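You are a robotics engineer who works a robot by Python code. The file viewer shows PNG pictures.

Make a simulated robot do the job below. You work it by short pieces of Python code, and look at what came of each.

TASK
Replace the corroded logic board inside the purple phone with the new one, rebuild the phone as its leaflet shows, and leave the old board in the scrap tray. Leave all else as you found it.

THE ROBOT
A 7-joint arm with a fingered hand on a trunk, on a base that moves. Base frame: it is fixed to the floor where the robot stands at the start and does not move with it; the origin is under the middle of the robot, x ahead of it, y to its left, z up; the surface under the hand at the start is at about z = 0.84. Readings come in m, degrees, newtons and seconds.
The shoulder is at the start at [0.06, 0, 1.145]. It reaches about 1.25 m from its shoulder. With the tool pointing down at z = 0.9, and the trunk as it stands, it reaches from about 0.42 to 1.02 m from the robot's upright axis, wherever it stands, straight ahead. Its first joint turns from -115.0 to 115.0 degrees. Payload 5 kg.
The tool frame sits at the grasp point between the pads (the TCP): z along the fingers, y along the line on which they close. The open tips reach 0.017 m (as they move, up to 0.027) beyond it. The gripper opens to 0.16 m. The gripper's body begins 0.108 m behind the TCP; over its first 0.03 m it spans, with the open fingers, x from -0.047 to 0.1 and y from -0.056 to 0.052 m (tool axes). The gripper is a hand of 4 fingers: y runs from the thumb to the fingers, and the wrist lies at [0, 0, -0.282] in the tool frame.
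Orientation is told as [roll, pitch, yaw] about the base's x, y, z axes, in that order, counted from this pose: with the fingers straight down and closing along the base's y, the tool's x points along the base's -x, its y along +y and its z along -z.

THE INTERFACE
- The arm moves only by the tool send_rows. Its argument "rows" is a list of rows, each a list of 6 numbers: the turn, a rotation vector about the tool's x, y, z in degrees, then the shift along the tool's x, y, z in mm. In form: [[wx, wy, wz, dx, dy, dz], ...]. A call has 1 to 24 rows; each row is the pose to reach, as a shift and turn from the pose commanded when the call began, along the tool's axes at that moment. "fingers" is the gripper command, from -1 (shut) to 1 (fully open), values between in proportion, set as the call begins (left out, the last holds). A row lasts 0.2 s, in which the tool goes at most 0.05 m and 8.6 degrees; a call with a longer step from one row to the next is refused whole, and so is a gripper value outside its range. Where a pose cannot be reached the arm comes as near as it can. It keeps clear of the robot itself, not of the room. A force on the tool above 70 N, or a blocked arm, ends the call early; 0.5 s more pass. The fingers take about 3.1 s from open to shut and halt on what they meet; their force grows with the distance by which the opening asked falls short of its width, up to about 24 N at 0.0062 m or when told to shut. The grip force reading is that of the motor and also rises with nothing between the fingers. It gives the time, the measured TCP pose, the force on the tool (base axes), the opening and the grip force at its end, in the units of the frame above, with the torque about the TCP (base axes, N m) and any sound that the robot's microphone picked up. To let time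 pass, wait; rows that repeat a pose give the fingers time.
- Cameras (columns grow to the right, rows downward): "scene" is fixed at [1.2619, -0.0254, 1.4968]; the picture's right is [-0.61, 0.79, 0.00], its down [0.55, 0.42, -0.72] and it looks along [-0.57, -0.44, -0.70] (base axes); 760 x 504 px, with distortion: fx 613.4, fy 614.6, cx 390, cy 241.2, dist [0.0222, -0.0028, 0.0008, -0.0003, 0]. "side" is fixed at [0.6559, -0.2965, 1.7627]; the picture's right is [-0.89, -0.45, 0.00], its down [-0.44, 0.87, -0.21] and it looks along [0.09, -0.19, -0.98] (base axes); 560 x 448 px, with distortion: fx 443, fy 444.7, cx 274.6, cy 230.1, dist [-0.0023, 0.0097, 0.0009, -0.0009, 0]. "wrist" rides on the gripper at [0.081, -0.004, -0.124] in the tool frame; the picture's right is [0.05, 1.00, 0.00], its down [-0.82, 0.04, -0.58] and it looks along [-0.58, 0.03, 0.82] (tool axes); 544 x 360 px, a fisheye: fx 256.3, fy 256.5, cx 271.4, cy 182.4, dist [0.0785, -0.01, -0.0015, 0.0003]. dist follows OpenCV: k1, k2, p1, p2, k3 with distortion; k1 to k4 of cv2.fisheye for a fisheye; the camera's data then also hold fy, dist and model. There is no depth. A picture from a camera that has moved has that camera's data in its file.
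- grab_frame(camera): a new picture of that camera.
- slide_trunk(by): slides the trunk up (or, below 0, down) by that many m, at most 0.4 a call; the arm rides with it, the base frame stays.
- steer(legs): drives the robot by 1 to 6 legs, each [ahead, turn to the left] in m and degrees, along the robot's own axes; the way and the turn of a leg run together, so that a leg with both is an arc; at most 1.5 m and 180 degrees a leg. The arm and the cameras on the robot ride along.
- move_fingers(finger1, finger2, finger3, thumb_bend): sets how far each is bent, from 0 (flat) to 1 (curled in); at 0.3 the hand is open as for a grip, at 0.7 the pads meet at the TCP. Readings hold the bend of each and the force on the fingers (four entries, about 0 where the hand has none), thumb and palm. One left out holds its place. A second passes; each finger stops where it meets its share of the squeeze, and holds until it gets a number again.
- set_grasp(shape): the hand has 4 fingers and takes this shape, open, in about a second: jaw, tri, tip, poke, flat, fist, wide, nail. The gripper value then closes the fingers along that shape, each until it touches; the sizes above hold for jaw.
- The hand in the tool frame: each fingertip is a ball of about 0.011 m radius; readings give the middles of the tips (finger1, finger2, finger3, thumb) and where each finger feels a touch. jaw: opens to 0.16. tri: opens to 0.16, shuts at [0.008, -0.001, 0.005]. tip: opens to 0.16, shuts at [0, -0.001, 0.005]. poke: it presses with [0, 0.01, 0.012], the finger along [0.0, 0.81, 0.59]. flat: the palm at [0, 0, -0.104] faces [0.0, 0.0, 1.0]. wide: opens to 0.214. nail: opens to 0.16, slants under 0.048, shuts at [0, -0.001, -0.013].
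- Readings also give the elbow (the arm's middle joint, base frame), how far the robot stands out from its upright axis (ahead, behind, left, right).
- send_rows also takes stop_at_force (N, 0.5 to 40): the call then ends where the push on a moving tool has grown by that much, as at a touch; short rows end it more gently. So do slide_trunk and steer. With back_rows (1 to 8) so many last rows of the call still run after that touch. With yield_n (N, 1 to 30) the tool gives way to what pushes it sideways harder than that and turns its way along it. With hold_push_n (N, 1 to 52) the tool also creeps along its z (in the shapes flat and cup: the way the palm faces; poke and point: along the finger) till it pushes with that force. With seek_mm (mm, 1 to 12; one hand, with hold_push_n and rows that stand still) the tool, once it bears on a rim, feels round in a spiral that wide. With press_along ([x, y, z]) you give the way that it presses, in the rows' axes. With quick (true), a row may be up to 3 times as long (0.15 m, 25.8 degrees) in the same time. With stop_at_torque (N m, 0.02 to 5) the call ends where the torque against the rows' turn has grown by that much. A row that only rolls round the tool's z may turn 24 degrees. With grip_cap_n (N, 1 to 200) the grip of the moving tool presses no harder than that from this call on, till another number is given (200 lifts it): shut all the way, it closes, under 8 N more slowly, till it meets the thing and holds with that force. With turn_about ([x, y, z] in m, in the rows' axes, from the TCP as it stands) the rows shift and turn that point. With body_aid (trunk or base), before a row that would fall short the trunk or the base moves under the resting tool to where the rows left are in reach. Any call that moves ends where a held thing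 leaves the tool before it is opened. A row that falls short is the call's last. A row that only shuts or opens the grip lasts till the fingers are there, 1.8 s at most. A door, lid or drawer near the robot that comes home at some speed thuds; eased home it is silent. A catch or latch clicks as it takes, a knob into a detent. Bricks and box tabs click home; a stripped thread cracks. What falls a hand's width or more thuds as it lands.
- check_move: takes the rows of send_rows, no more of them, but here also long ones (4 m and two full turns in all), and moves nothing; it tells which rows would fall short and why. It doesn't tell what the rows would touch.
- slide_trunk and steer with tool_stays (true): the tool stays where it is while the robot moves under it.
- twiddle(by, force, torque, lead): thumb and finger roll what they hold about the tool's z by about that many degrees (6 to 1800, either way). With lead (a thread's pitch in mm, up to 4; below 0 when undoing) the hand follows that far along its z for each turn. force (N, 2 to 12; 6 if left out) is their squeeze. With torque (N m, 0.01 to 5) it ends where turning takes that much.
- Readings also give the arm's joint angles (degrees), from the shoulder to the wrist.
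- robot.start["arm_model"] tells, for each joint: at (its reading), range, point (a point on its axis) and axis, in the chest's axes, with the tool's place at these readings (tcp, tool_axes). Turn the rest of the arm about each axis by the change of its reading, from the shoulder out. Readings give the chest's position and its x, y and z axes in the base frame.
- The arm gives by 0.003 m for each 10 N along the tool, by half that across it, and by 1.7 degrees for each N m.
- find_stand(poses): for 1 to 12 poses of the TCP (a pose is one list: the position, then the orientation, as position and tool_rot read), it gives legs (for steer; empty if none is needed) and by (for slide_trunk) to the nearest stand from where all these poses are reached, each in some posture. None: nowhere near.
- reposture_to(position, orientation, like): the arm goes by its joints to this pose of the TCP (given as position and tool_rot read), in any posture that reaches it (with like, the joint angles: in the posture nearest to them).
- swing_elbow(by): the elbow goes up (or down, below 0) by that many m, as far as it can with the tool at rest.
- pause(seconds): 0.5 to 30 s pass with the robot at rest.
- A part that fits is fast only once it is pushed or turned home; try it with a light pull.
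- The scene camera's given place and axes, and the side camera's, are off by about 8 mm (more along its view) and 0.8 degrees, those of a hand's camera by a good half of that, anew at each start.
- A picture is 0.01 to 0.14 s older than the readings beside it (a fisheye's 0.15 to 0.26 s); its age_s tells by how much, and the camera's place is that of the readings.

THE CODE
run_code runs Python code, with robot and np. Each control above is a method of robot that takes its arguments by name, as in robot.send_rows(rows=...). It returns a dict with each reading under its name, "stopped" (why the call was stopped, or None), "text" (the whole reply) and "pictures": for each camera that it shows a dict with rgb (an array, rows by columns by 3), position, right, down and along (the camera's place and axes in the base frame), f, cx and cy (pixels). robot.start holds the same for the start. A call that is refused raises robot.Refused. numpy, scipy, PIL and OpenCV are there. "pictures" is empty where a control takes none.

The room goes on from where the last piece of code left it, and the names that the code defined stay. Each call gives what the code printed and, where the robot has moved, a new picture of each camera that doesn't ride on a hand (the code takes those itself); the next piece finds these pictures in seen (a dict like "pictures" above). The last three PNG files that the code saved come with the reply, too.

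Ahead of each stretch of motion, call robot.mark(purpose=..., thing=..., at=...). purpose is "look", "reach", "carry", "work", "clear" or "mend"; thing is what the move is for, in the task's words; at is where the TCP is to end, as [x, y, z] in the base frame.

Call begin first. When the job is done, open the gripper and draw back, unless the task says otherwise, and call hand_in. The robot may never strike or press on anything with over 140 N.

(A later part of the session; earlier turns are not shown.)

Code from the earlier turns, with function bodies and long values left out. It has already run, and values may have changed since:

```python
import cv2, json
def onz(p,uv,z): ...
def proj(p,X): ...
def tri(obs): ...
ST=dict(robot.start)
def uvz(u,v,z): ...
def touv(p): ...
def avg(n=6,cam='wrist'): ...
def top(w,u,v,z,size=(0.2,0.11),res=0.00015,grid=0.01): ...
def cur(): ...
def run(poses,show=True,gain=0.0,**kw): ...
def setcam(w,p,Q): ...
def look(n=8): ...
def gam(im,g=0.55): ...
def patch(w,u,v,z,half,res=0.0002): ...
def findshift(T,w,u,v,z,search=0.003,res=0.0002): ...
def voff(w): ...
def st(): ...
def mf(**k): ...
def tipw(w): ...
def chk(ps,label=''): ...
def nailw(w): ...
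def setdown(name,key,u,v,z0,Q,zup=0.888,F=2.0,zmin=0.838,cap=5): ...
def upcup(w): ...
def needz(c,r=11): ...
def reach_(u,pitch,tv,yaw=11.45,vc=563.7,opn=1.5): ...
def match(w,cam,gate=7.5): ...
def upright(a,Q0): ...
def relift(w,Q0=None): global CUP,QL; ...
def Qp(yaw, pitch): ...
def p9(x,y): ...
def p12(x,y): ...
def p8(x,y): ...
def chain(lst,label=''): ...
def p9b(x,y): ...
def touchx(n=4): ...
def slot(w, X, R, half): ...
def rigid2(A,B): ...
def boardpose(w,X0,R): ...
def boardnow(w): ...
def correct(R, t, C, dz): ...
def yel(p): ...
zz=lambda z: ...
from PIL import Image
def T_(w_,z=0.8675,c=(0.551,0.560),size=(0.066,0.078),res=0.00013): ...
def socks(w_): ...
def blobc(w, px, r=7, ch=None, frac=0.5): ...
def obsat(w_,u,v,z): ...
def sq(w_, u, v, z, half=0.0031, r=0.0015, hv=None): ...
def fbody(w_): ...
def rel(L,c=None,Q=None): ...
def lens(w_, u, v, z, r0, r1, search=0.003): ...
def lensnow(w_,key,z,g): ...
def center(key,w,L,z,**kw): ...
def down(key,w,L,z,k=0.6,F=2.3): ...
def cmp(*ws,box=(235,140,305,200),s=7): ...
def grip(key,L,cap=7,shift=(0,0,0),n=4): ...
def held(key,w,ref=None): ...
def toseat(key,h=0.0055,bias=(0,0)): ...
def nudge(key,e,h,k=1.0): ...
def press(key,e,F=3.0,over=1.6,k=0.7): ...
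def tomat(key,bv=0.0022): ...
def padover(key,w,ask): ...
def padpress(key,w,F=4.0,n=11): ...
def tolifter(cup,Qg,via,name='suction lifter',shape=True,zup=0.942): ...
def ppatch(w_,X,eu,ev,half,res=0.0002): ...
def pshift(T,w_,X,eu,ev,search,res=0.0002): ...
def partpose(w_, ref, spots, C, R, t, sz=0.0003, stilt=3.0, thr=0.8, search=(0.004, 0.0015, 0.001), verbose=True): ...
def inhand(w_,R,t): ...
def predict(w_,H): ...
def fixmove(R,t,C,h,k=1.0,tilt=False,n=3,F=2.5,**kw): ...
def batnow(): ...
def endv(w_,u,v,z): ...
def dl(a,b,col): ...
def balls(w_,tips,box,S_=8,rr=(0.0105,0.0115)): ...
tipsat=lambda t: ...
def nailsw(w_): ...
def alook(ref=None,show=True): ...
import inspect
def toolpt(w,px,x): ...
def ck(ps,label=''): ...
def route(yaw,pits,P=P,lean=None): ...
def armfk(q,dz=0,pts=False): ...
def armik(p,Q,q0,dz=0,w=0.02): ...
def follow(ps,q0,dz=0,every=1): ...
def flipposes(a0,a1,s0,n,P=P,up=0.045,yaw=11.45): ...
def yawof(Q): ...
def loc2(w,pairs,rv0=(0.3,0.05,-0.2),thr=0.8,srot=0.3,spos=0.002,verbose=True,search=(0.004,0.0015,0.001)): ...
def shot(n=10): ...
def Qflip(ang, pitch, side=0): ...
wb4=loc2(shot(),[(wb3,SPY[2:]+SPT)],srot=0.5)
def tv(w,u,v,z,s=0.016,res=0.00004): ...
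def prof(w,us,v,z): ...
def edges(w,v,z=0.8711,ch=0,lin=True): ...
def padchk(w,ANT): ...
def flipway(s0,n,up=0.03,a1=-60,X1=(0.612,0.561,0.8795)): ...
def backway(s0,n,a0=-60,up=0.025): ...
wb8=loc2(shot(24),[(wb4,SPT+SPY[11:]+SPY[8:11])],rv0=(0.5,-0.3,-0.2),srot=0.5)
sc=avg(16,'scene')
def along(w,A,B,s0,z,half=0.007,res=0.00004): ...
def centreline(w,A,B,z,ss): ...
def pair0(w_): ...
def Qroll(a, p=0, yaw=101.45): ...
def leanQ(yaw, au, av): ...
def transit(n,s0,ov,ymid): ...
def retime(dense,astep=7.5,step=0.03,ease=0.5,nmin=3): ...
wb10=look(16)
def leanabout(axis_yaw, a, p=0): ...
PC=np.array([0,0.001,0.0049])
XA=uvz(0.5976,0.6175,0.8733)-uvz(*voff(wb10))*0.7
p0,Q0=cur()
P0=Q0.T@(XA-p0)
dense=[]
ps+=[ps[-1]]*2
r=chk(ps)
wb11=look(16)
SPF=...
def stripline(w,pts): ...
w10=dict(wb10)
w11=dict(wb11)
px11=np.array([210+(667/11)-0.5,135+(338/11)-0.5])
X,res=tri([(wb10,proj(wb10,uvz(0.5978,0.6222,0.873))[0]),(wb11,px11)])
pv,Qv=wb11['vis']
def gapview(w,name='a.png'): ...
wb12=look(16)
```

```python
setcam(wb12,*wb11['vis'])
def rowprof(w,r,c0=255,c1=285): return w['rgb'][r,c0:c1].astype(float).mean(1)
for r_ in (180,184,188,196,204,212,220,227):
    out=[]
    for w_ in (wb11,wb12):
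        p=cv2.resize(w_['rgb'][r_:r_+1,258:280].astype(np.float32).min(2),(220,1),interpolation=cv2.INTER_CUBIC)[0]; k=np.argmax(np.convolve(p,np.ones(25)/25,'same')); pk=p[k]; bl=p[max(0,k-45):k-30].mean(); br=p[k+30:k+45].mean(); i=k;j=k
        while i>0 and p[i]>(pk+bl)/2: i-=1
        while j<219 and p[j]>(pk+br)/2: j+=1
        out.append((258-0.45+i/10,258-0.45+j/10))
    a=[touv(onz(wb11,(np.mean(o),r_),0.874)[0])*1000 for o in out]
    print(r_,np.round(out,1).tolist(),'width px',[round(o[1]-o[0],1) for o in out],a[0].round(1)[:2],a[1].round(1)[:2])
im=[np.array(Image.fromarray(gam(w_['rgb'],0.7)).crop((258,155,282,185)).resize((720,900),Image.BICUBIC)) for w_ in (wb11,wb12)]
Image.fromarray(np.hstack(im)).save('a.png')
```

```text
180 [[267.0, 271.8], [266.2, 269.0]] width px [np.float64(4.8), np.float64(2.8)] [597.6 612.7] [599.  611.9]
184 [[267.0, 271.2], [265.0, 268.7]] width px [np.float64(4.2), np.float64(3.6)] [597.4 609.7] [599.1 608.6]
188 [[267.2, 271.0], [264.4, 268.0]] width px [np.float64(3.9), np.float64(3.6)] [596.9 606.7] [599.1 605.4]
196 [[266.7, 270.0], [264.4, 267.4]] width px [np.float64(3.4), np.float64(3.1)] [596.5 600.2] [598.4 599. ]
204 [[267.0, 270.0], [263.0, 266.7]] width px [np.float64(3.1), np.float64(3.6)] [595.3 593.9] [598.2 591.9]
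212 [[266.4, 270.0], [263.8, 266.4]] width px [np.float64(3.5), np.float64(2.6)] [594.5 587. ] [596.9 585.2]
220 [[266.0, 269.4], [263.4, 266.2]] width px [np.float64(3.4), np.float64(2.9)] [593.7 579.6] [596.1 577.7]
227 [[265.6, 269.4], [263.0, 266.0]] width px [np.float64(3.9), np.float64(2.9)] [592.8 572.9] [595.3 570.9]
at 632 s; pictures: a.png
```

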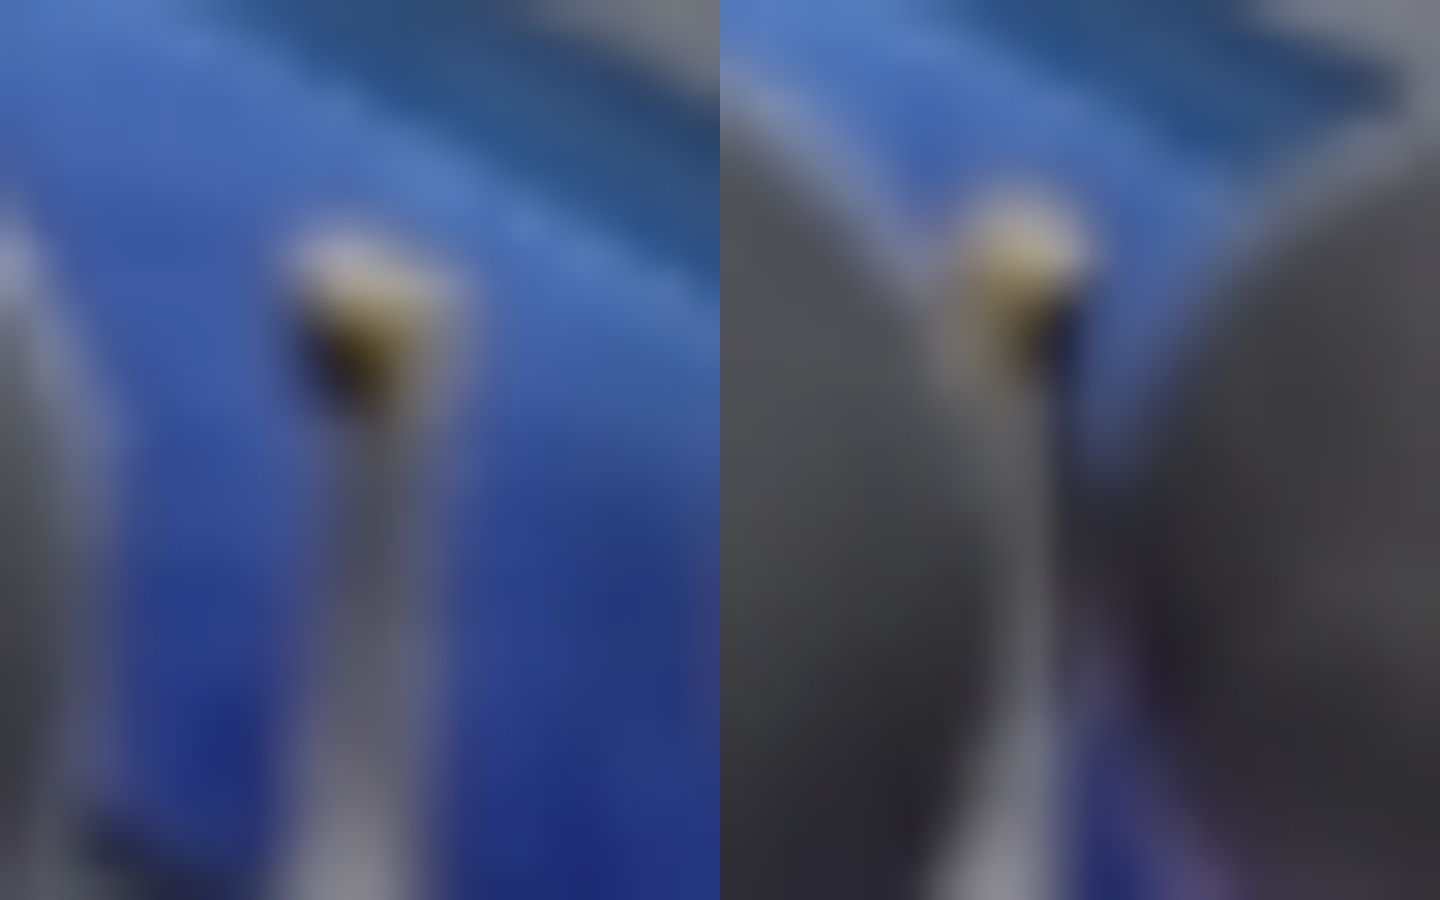

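```python
PC=np.array([0,0.0005,0.005])
def rollto(a0,a1,p0_=0,p1_=0,shift=(0,0,0),yaw=106.45,astep=5.5):
    p0,Q0=cur(); XA=p0+Q0@PC; dense=[]
    for f in np.linspace(0,1,41)[1:]:
        Q=leanabout(yaw,a0+(a1-a0)*f,p0_+(p1_-p0_)*f); dense.append((XA+uvz(*shift)*f-Q@PC,Q))
    ps=retime(dense,astep=astep,ease=0.5); return ps+[ps[-1]]*2
ps=rollto(-38.5,4,shift=(0.0003,0,0.0004)); r=chk(ps); assert 'every row' in r['text']
robot.mark(purpose='mend',thing='antenna',at=list(ps[-1][0]))
run(ps,stop_at_force=4); st()
wb13=look(16); tipw(wb13)
Image.fromarray(np.hstack([gapview(wb12),gapview(wb13)])).save('a.png')
Image.fromarray(gam(top(wb13,0.6,0.59,0.874,size=(0.08,0.09),res=0.0001),0.8)).save('b.png')
```

```text
every row is in reach
t 635.2 cup [599.4 615.3 879.5] rot [3.9, 0.4, 106.4] Fuv [-0.2 -0.2 -1. ] T [-0.05, 0.0, -0.02] w 0.0239 stop None
   >> mean force: [-0.21, -0.22, -0.26]
   meas-cmd [ 0.2 -0.8  1.6]
   tips [0.0002, 0.0117, 0.0056] [-0.0001, -0.0132, 0.004] touch None ff [0.0, 0.1, 0.0, 0.0, 0.0, 0.1] 0.0 bend [0.7, 0.7, 0.95, 0.69] idle [0.0304, 0.0106, 0.0074]
  loc n=10+0 rms 9.54 cmd [599.2 616.2 877.9] vis-cmd [1.11 1.32 1.4 ] [-0.36 -0.12 -0.16]
    ball centres: finger [588.3 618.7 874.5] thumb [613.1 616.3 874.3]
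at 635 s; pictures: scene, side, a.png, b.png
```

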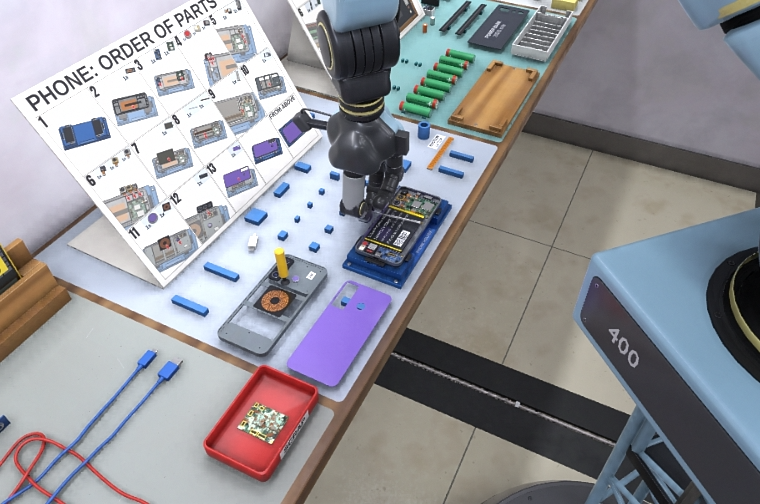

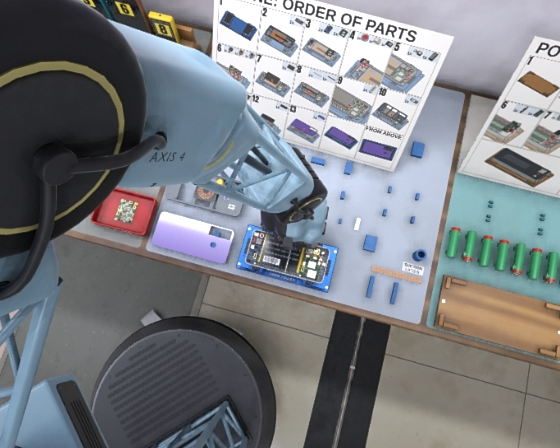

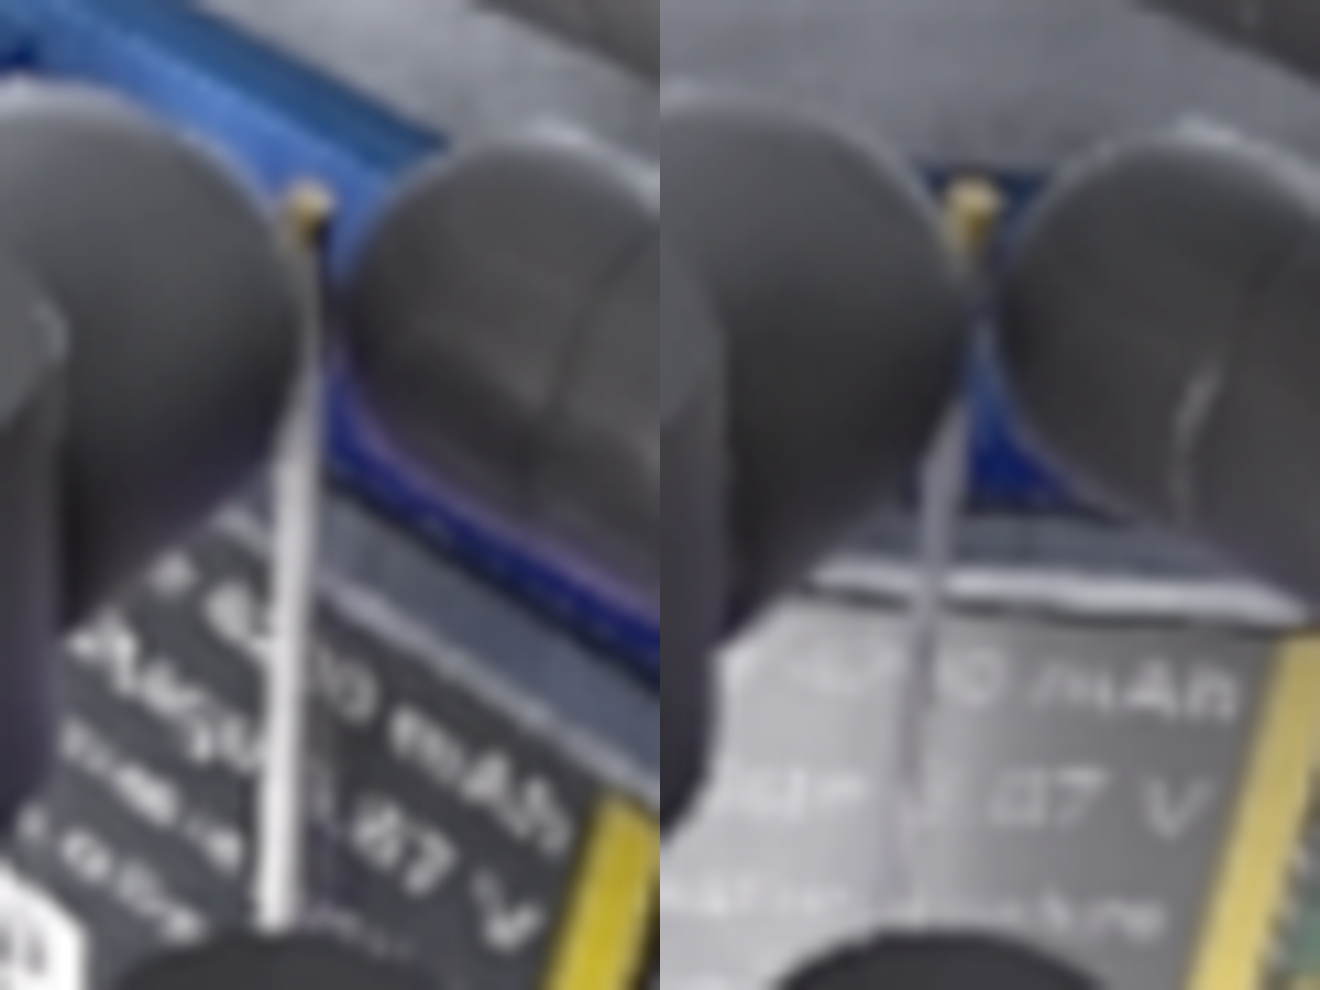

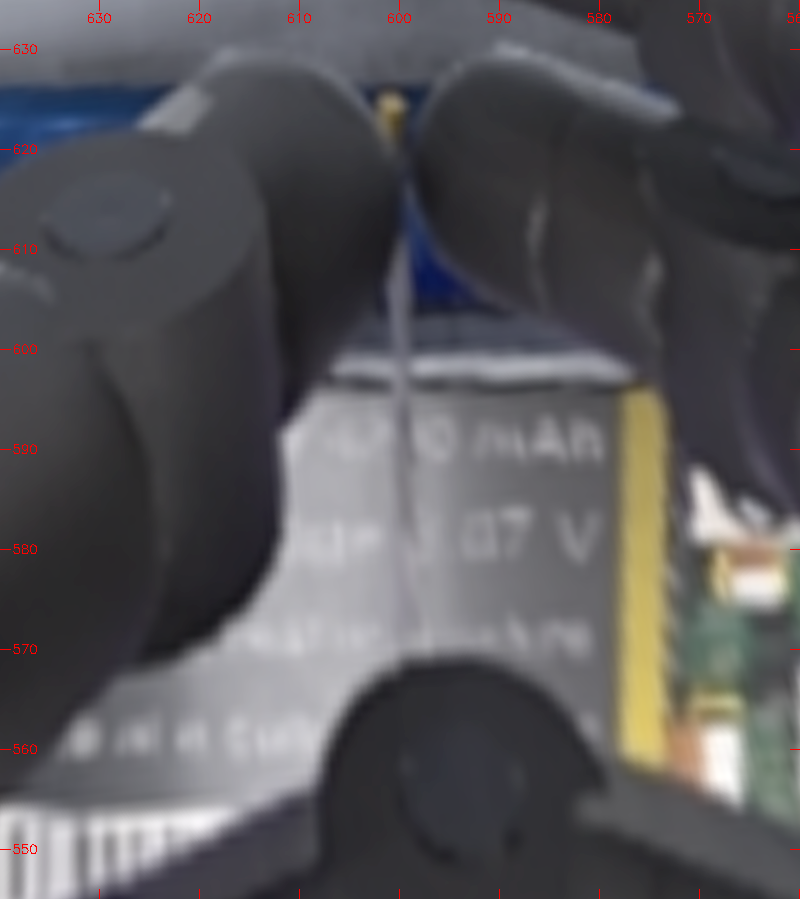

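```python
sc2=avg(24,'scene'); sd2=avg(24,'side')
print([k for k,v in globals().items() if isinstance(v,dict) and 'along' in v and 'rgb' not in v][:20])
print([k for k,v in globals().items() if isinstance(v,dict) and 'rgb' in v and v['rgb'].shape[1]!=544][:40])
def mark_(c,pts,box,S_):
    im=np.array(Image.fromarray(gam(c['rgb'],0.7)).crop(box).resize(((box[2]-box[0])*S_,(box[3]-box[1])*S_),Image.BICUBIC))
    return im
Image.fromarray(np.hstack([mark_(sc2,[],(360,195,435,245),11),mark_(sc,[],(360,195,435,245),11)])).save('a.png')
Image.fromarray(mark_(sd2,[],(255,225,335,290),12)).save('b.png')
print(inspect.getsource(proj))
```

```text
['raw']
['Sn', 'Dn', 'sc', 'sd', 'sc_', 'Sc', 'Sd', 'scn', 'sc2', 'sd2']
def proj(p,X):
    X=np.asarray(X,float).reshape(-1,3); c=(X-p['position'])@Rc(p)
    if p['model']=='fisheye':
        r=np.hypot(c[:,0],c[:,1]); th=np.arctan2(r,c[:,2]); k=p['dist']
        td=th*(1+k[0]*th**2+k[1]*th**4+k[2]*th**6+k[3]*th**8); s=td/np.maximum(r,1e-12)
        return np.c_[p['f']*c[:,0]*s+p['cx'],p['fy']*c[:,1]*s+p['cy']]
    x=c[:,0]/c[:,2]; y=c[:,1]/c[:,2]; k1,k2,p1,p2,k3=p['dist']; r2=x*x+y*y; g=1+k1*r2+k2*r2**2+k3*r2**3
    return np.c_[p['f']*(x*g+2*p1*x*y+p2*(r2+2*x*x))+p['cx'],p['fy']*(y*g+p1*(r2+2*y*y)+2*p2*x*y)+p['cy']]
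at 635 s; pictures: a.png, b.png
```

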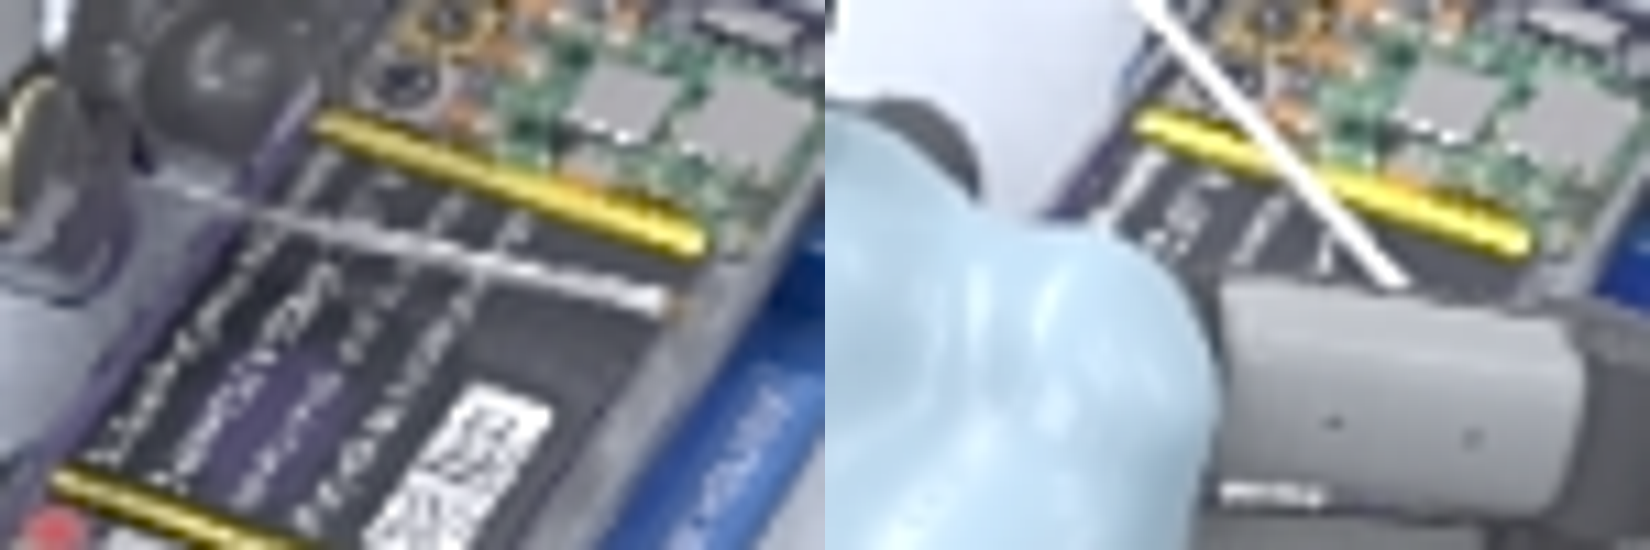

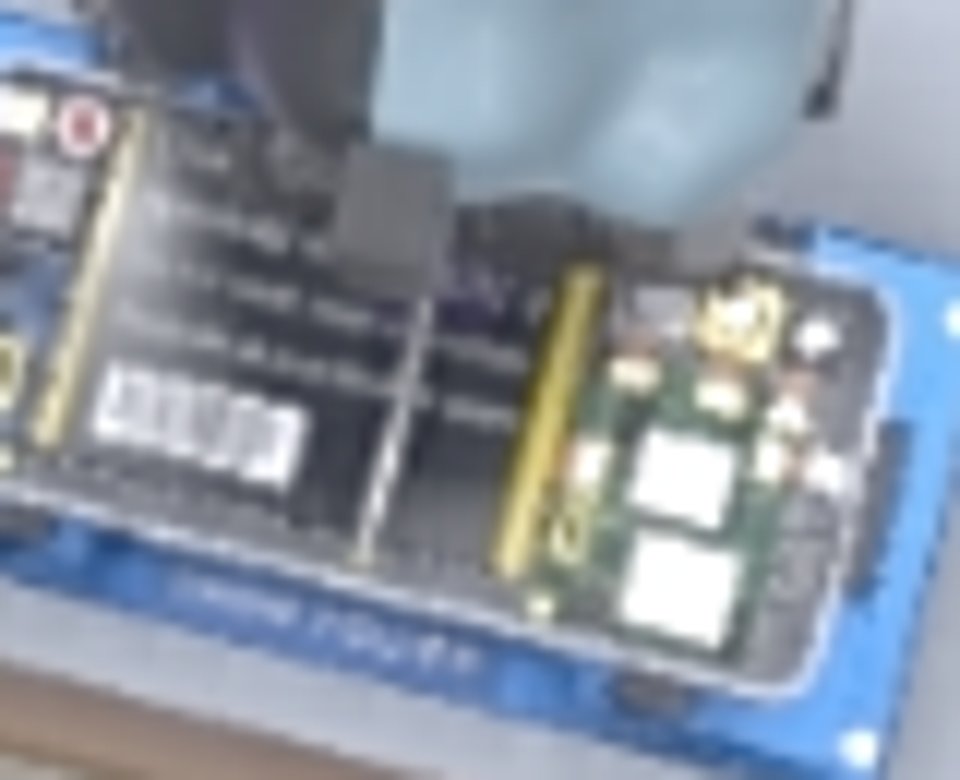

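```python
def fixoff(c,marks,box,S_):
    return np.mean([np.array(box)+np.array(px)/S_-0.5-proj(c,uvz(*X))[0] for X,px in marks],0),[(np.array(box)+np.array(px)/S_-0.5-proj(c,uvz(*X))[0]).round(1) for X,px in marks]
o1,l1=fixoff(sc2,[((0.5747,0.5338,0.8711),(698,245)),((0.5747,0.593,0.8711),(322,122)),((0.6152,0.5382,0.8711),(553,412)),((0.6152,0.5505,0.8711),(473,382)),((0.6552,0.593,0.8711),(58,478))],(360,195),11); print(l1)
o2,l2=fixoff(sd2,[((0.5747,0.5338,0.8711),(508,570)),((0.6152,0.5382,0.8711),(288,482)),((0.6152,0.5505,0.8711),(305,410)),((0.6552,0.5338,0.8711),(47,440))],(255,225),12); print(l2)
a=np.array((360,195))+np.array((677,307))/11-0.5-o1; b=np.array((255,225))+np.array((362,556))/12-0.5-o2
X,res=tri([(sc2,a),(sd2,b)]); print(touv(X)*1000,res)
for px in [(150,188),(250,212),(450,258),(640,300)]:
    q=np.array((360,195))+np.array(px)/11-0.5-o1
    print(px,[(touv(onz(sc2,q,z)[0])*1000).round(1).tolist() for z in (0.871,0.875,0.879)])
```

```text
[array([-4.5,  2.2]), array([-3.9,  2.1]), array([-4.1,  2. ]), array([-3.9,  1.7]), array([-4.1,  2.6])]
[array([3. , 1.2]), array([3.4, 1.3]), array([3.2, 1.1]), array([2.9, 0.9])]
[598.9957 527.7151 881.6188] [array([-0.2, -0. ]), array([0. , 0.2])]
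(150, 188) [[597.9, 608.4, 871.0], [602.0, 606.2, 875.0], [606.0, 604.1, 879.0]]
(250, 212) [[596.3, 593.5, 871.0], [600.3, 591.4, 875.0], [604.4, 589.4, 879.0]]
(450, 258) [[592.7, 564.2, 871.0], [596.7, 562.3, 875.0], [600.8, 560.5, 879.0]]
(640, 300) [[589.0, 536.9, 871.0], [593.1, 535.2, 875.0], [597.2, 533.6, 879.0]]
at 635 s; pictures: none, as the robot has not moved
```

```python
def rollto2(a0,a1,p0_,p1_,y0,y1,shift,astep=5.0):
    p0,Q0=cur(); XA=p0+Q0@PC; dense=[]
    for f in np.linspace(0,1,41)[1:]:
        Q=leanabout(y0+(y1-y0)*f,a0+(a1-a0)*f,p0_+(p1_-p0_)*f); dense.append((XA+uvz(*shift)*f-Q@PC,Q))
    ps=retime(dense,astep=astep,ease=0.5); return ps+[ps[-1]]*2
ps=rollto2(4,44,0,10,106.45,102.5,(0.0032,0,0.0016)); r=chk(ps); assert 'every row' in r['text']
Q=ps[-1][1]; p=ps[-1][0]
for nm,pt,rr in [('thumb',(0,-0.0132,0.004),13),('tDIP',(0,-0.0235,-0.026),15),('tMCP',(0,-0.048,-0.059),19),('f3tip',(-0.03,-0.0237,-0.042),11),('f3DIP',(-0.03,-0.003,-0.035),11),('cam',(0.103,-0.02,-0.124),0),('body',(-0.047,-0.056,-0.108),0)]: print(nm,(touv(p+Q@np.array(pt))*1000).round(0),rr)
robot.mark(purpose='mend',thing='antenna',at=list(ps[-1][0]))
run(ps,stop_at_force=4); st(); print(ST['joint angles'])
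wb14=look(16); tipw(wb14)
sc3=avg(16,'scene'); sd3=avg(16,'side')
Image.fromarray(np.hstack([gapview(wb13),gapview(wb14)])).save('a.png')
Image.fromarray(np.hstack([mark_(sc3,[],(360,195,435,245),11),cv2.resize(mark_(sd3,[],(255,225,335,290),12),(677,550))])).save('b.png')
```

```text
every row is in reach
thumb [612. 616. 866.] 13
tDIP [640. 621. 880.] 15
tMCP [680. 626. 886.] 19
f3tip [654. 594. 895.] 11
f3DIP [635. 593. 904.] 11
cam [694. 738. 939.] 0
body [725. 587. 921.] 0
t 638.6 cup [605.5 617.2 877.9] rot [44.4, -7.2, 95.5] Fuv [0.7 0.1 0.2] T [0.0, 0.0, 0.0] w 0.0239 stop None
   >> mean force: [0.19, 0.19, -0.6]
   meas-cmd [0.2 0.1 0.2]
   tips [0.0002, 0.0117, 0.0056] [-0.0001, -0.0132, 0.004] touch None ff [0.1, 0.0, 0.1, 0.1, 0.0, 0.0] 0.1 bend [0.7, 0.7, 0.95, 0.69] idle [0.0304, 0.0106, 0.0074]
[9.1, 73.7, -52.0, 116.3, 22.0, 21.4, 78.7]
  loc n=5+0 rms 6.59 cmd [605.3 617.  877.7] vis-cmd [1.16 1.94 2.21] [-0.07 -0.23 -0.24]
    ball centres: finger [594.2 618.4 884. ] thumb [613.3 618.1 867.9]
at 639 s; pictures: scene, side, a.png, b.png
```

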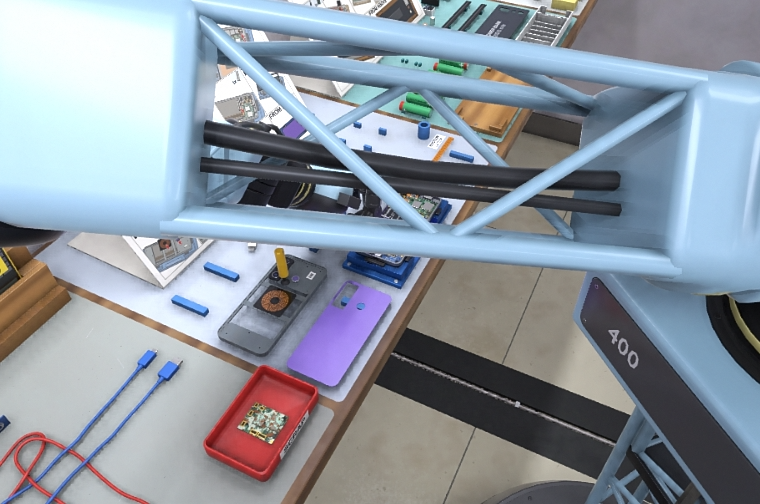

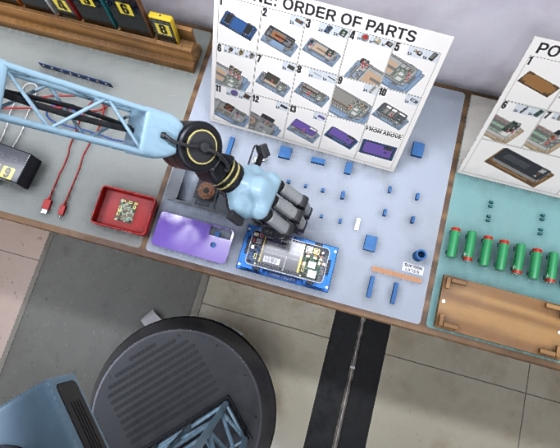

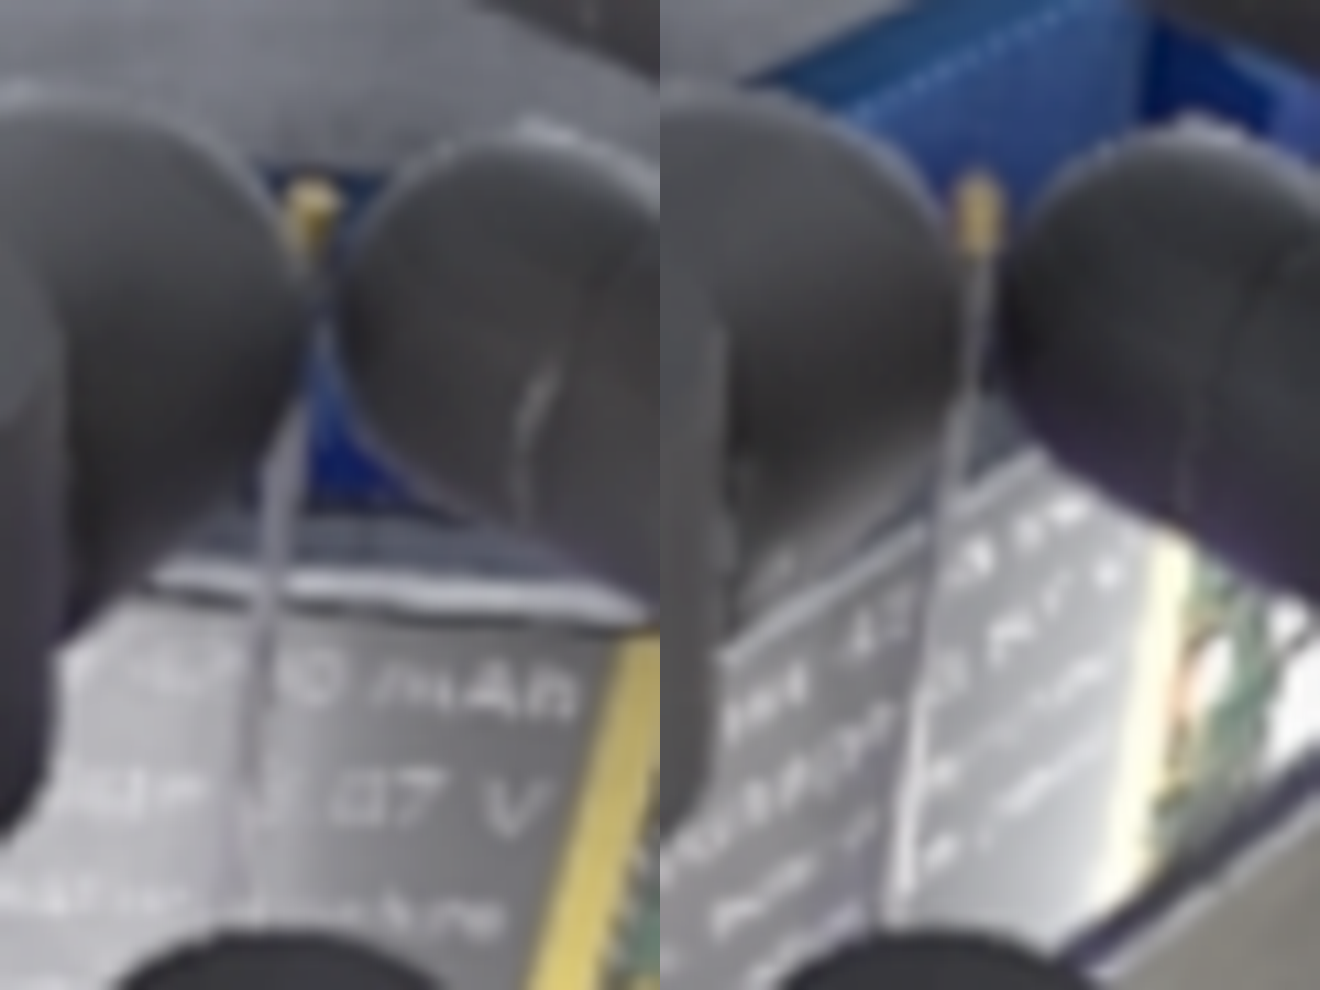

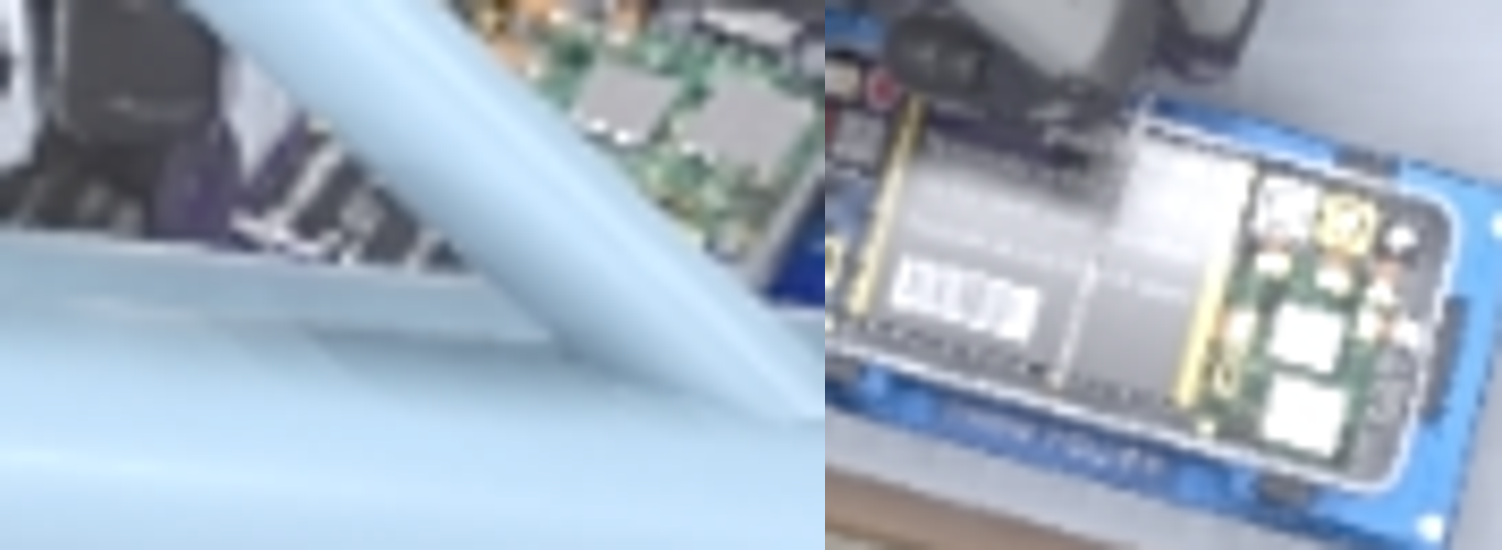

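```python
for (u,v,z,h) in SPF[:7]+[(0.618,0.5585,0.8711,0.005),(0.59,0.5585,0.8711,0.005),(0.59,0.5685,0.8711,0.005)]:
    d,s=findshift(patch(wb4,u,v,z,h),wb14,u,v,z,0.003); print((d*1000).round(2),round(s,2),end=' ')
print()
pts={'plug':(977-660,215),'a':(975-660,330),'b':(957-660,430),'c':(925-660,660),'d':(912-660,760),'e':(902-660,880)}
Image.fromarray(mark_(sd3,[],(265,235,305,280),24)).save('b.png')
Image.fromarray(gam(top(wb14,0.6,0.585,0.8735,size=(0.08,0.1),res=0.0001),1.2)).save('a.png')
for k,px in pts.items():
    q=np.array((240,145))+np.array(px)/11-0.5
    print(k,[(touv(onz(wb14,q,z)[0])*1000).round(1).tolist() for z in (0.872,0.874,0.876)])
q=np.array((255,225))+np.array((1057-825,381))/(550/65)-0.5-o2
print([(touv(onz(sd3,q,z)[0])*1000).round(1).tolist() for z in (0.872,0.876,0.88)])
```

```text
[nan nan] 0 [-0.5  -2.01] 0.38 [-2.47 -1.78] 0.67 [ 0.56 -1.32] 0.57 [nan nan] 0 [nan nan] 0 [ 2.65 -1.73] 0.49 [ 0.82 -0.91] 0.66 [nan nan] 0 [nan nan] 0 
plug [[598.9, 620.0, 872.0], [600.9, 622.4, 874.0], [603.0, 624.8, 876.0]]
a [[598.3, 610.8, 872.0], [600.4, 613.4, 874.0], [602.4, 616.0, 876.0]]
b [[599.2, 603.0, 872.0], [601.2, 605.8, 874.0], [603.3, 608.7, 876.0]]
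c [[600.6, 582.7, 872.0], [602.6, 586.0, 874.0], [604.6, 589.3, 876.0]]
d [[601.2, 572.6, 872.0], [603.2, 576.2, 874.0], [605.2, 579.7, 876.0]]
e [[601.5, 559.0, 872.0], [603.4, 562.8, 874.0], [605.4, 566.7, 876.0]]
[[605.3, 530.3, 872.0], [605.2, 529.8, 876.0], [605.1, 529.3, 880.0]]
at 639 s; pictures: b.png, a.png
```

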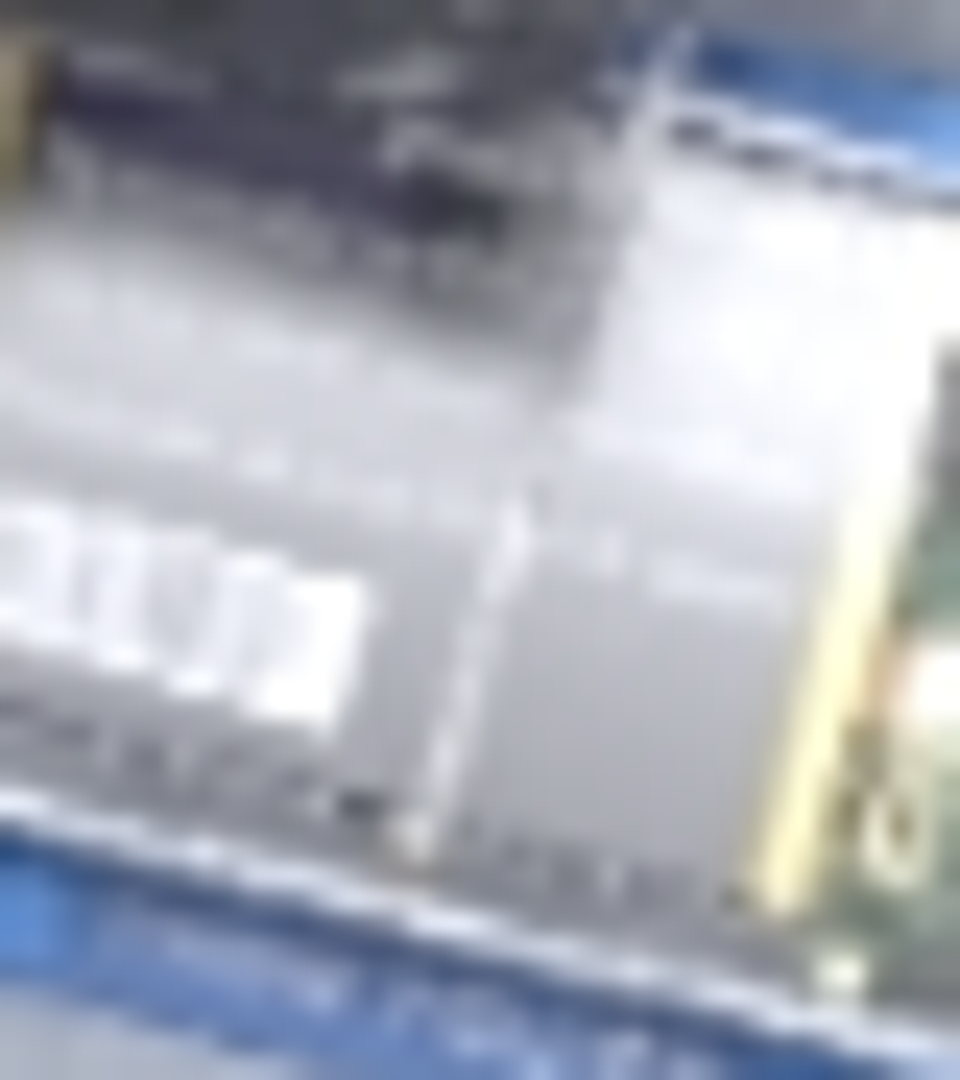

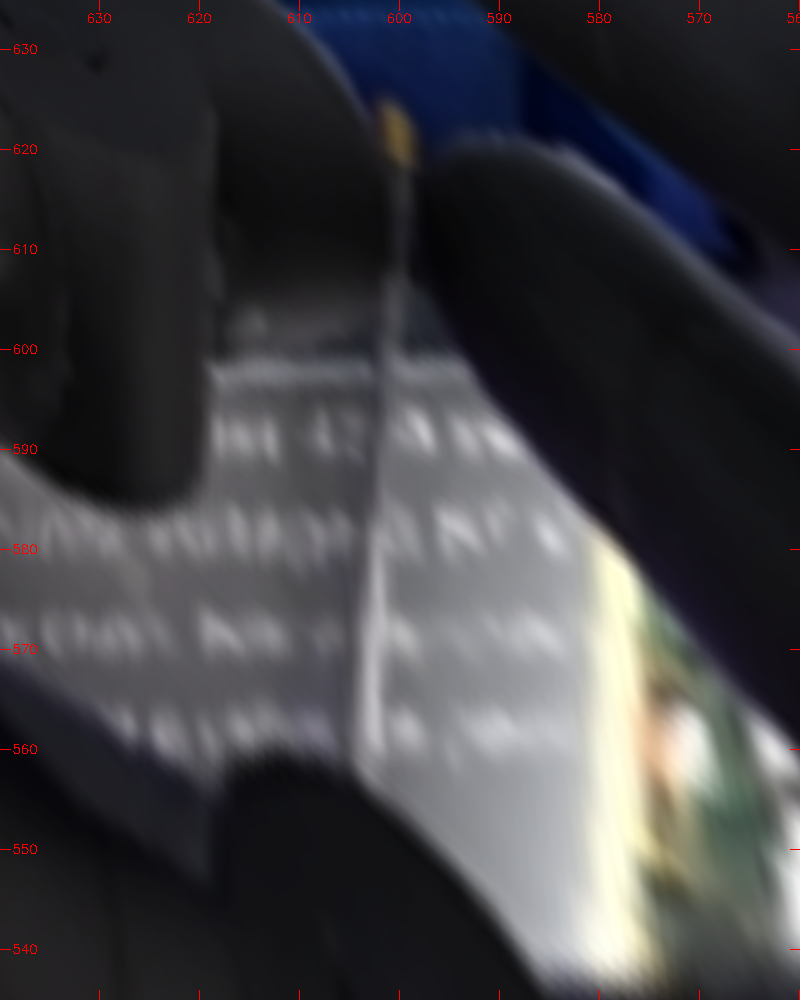

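```python
ps=rel([(0,1,-0.6),(0,3,-0.8),(0,5.5,-0.8),(0,8,-0.7),(0,10.5,-0.5),(0,12,-0.3),(0,12.6,-0.2),(0,12.6,-0.2),(0,12.6,-0.2)])
robot.mark(purpose='mend',thing='antenna',at=list(ps[-1][0]))
run(ps,stop_at_force=4); st()
wb15=look(16); tipw(wb15); sd4=avg(16,'side')
Image.fromarray(np.hstack([gapview(wb14),gapview(wb15)])).save('a.png')
Image.fromarray(np.hstack([mark_(s_,[],(265,235,305,280),18) for s_ in (sd3,sd4)])).save('b.png')
```

```text
t 640.8 cup [606.  629.8 878.1] rot [44.4, -7.2, 95.5] Fuv [ 0.6  0.4 -0.3] T [-0.01, -0.02, 0.0] w 0.0239 stop None
   >> mean force: [-0.14, 0.02, 0.0]
   meas-cmd [0.7 0.2 0.6]
   tips [0.0002, 0.0117, 0.0056] [-0.0001, -0.0132, 0.004] touch None ff [0.0, 0.1, 0.0, 0.0, 0.0, 0.0] 0.1 bend [0.7, 0.7, 0.95, 0.69] idle [0.0304, 0.0106, 0.0074]
  loc n=6+0 rms 0.68 cmd [605.3 629.6 877.5] vis-cmd [-0.51  1.85  1.46] [-0.11 -0.12 -0.08]
    ball centres: finger [592.5 630.9 883.1] thumb [611.6 630.6 867. ]
at 641 s; pictures: scene, side, a.png, b.png
```

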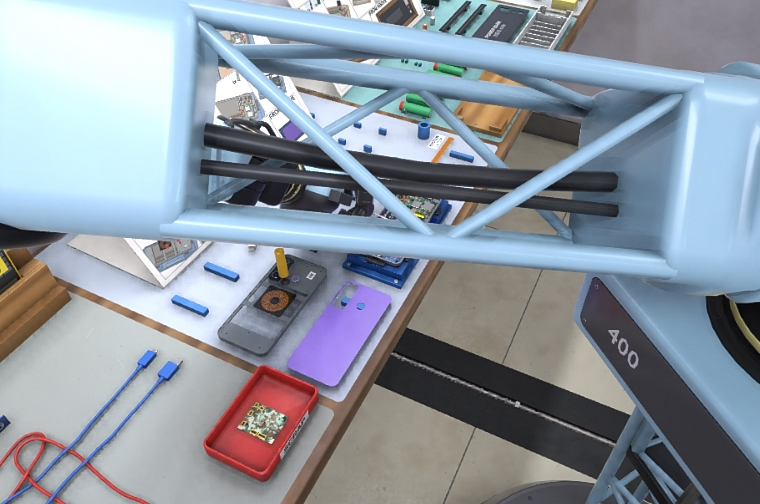

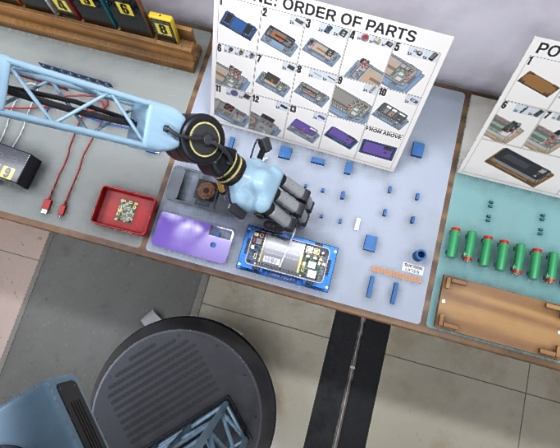

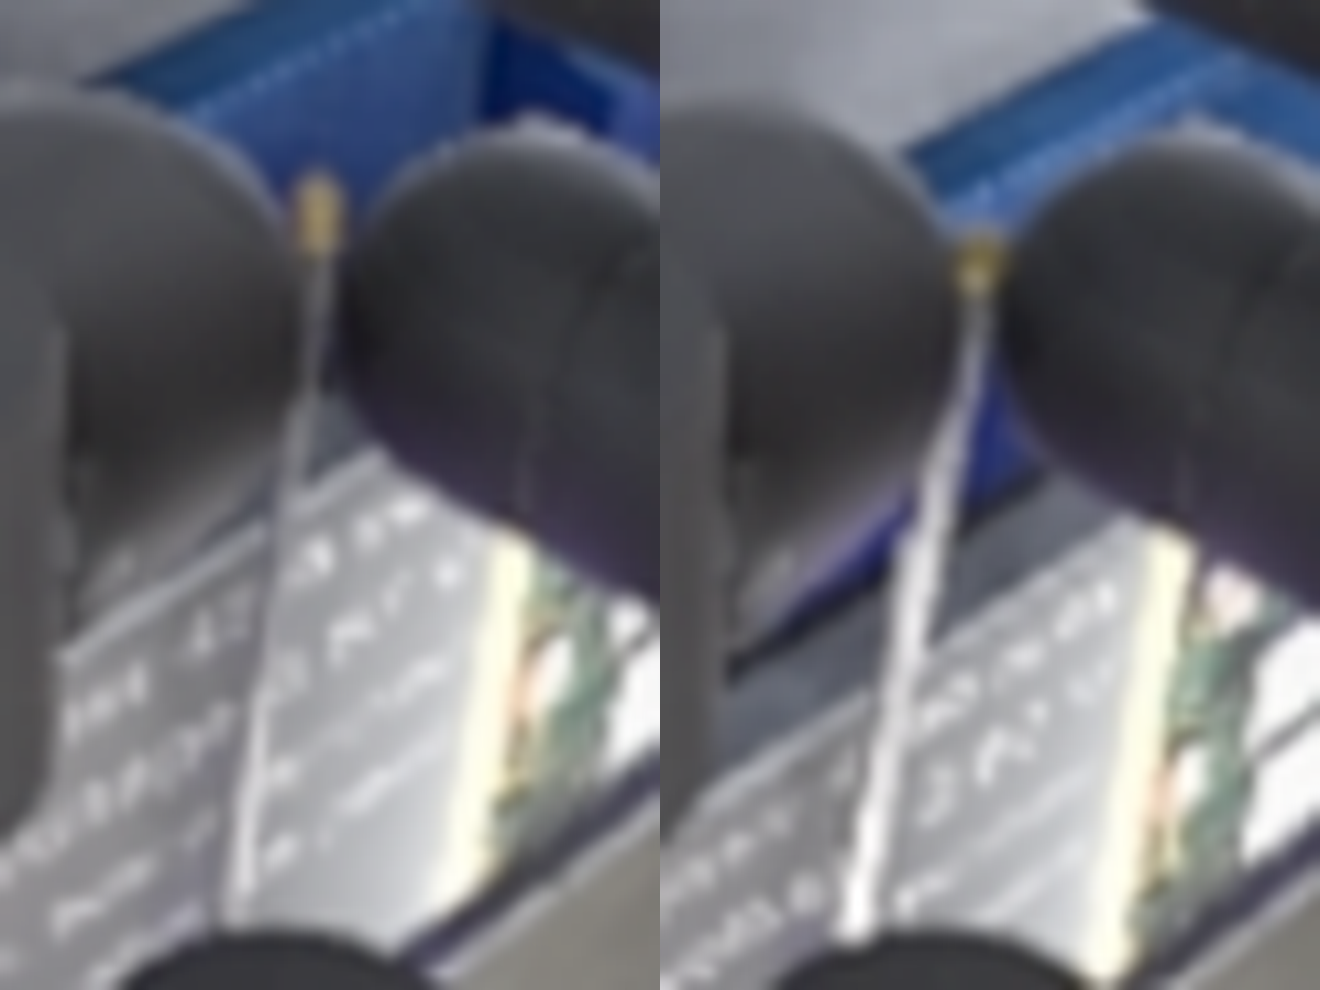

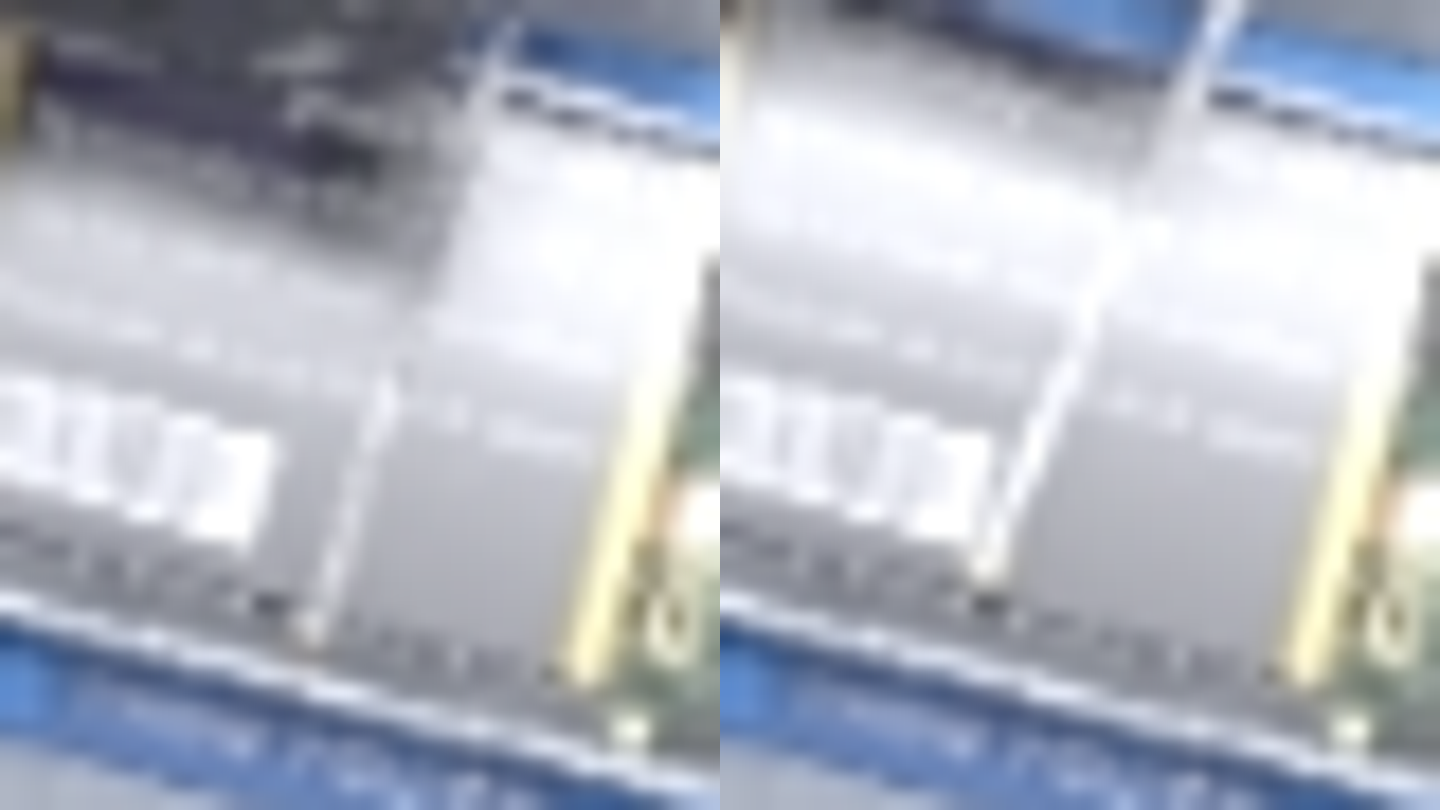

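```python
for px in ((988-720,574),(312,630),(1225-720,15),(1085-720,320)):
    q=np.array((265,235))+np.array(px)/18-0.5-o2
    print([(touv(onz(sd4,q,z)[0])*1000).round(1).tolist() for z in (0.872,0.876)])
for k,px in {'plug':(978-660,262),'b':(940-660,500),'c':(893-660,720),'e':(862-660,900)}.items():
    q=np.array((240,145))+np.array(px)/11-0.5
    print(k,[(touv(onz(wb15,q,z)[0])*1000).round(1).tolist() for z in (0.872,0.874,0.876)])
```

```text
[[611.9, 535.0, 872.0], [611.8, 534.5, 876.0]]
[[605.5, 530.3, 872.0], [605.4, 529.8, 876.0]]
[[602.7, 603.7, 872.0], [602.6, 602.9, 876.0]]
[[608.9, 565.7, 872.0], [608.8, 565.0, 876.0]]
plug [[597.8, 629.9, 872.0], [599.8, 632.4, 874.0], [601.9, 634.9, 876.0]]
b [[599.4, 611.5, 872.0], [601.5, 614.5, 874.0], [603.5, 617.4, 876.0]]
c [[602.3, 592.6, 872.0], [604.3, 596.0, 874.0], [606.3, 599.4, 876.0]]
e [[604.4, 574.3, 872.0], [606.3, 578.2, 874.0], [608.2, 582.0, 876.0]]
at 641 s; pictures: none, as the robot has not moved
```

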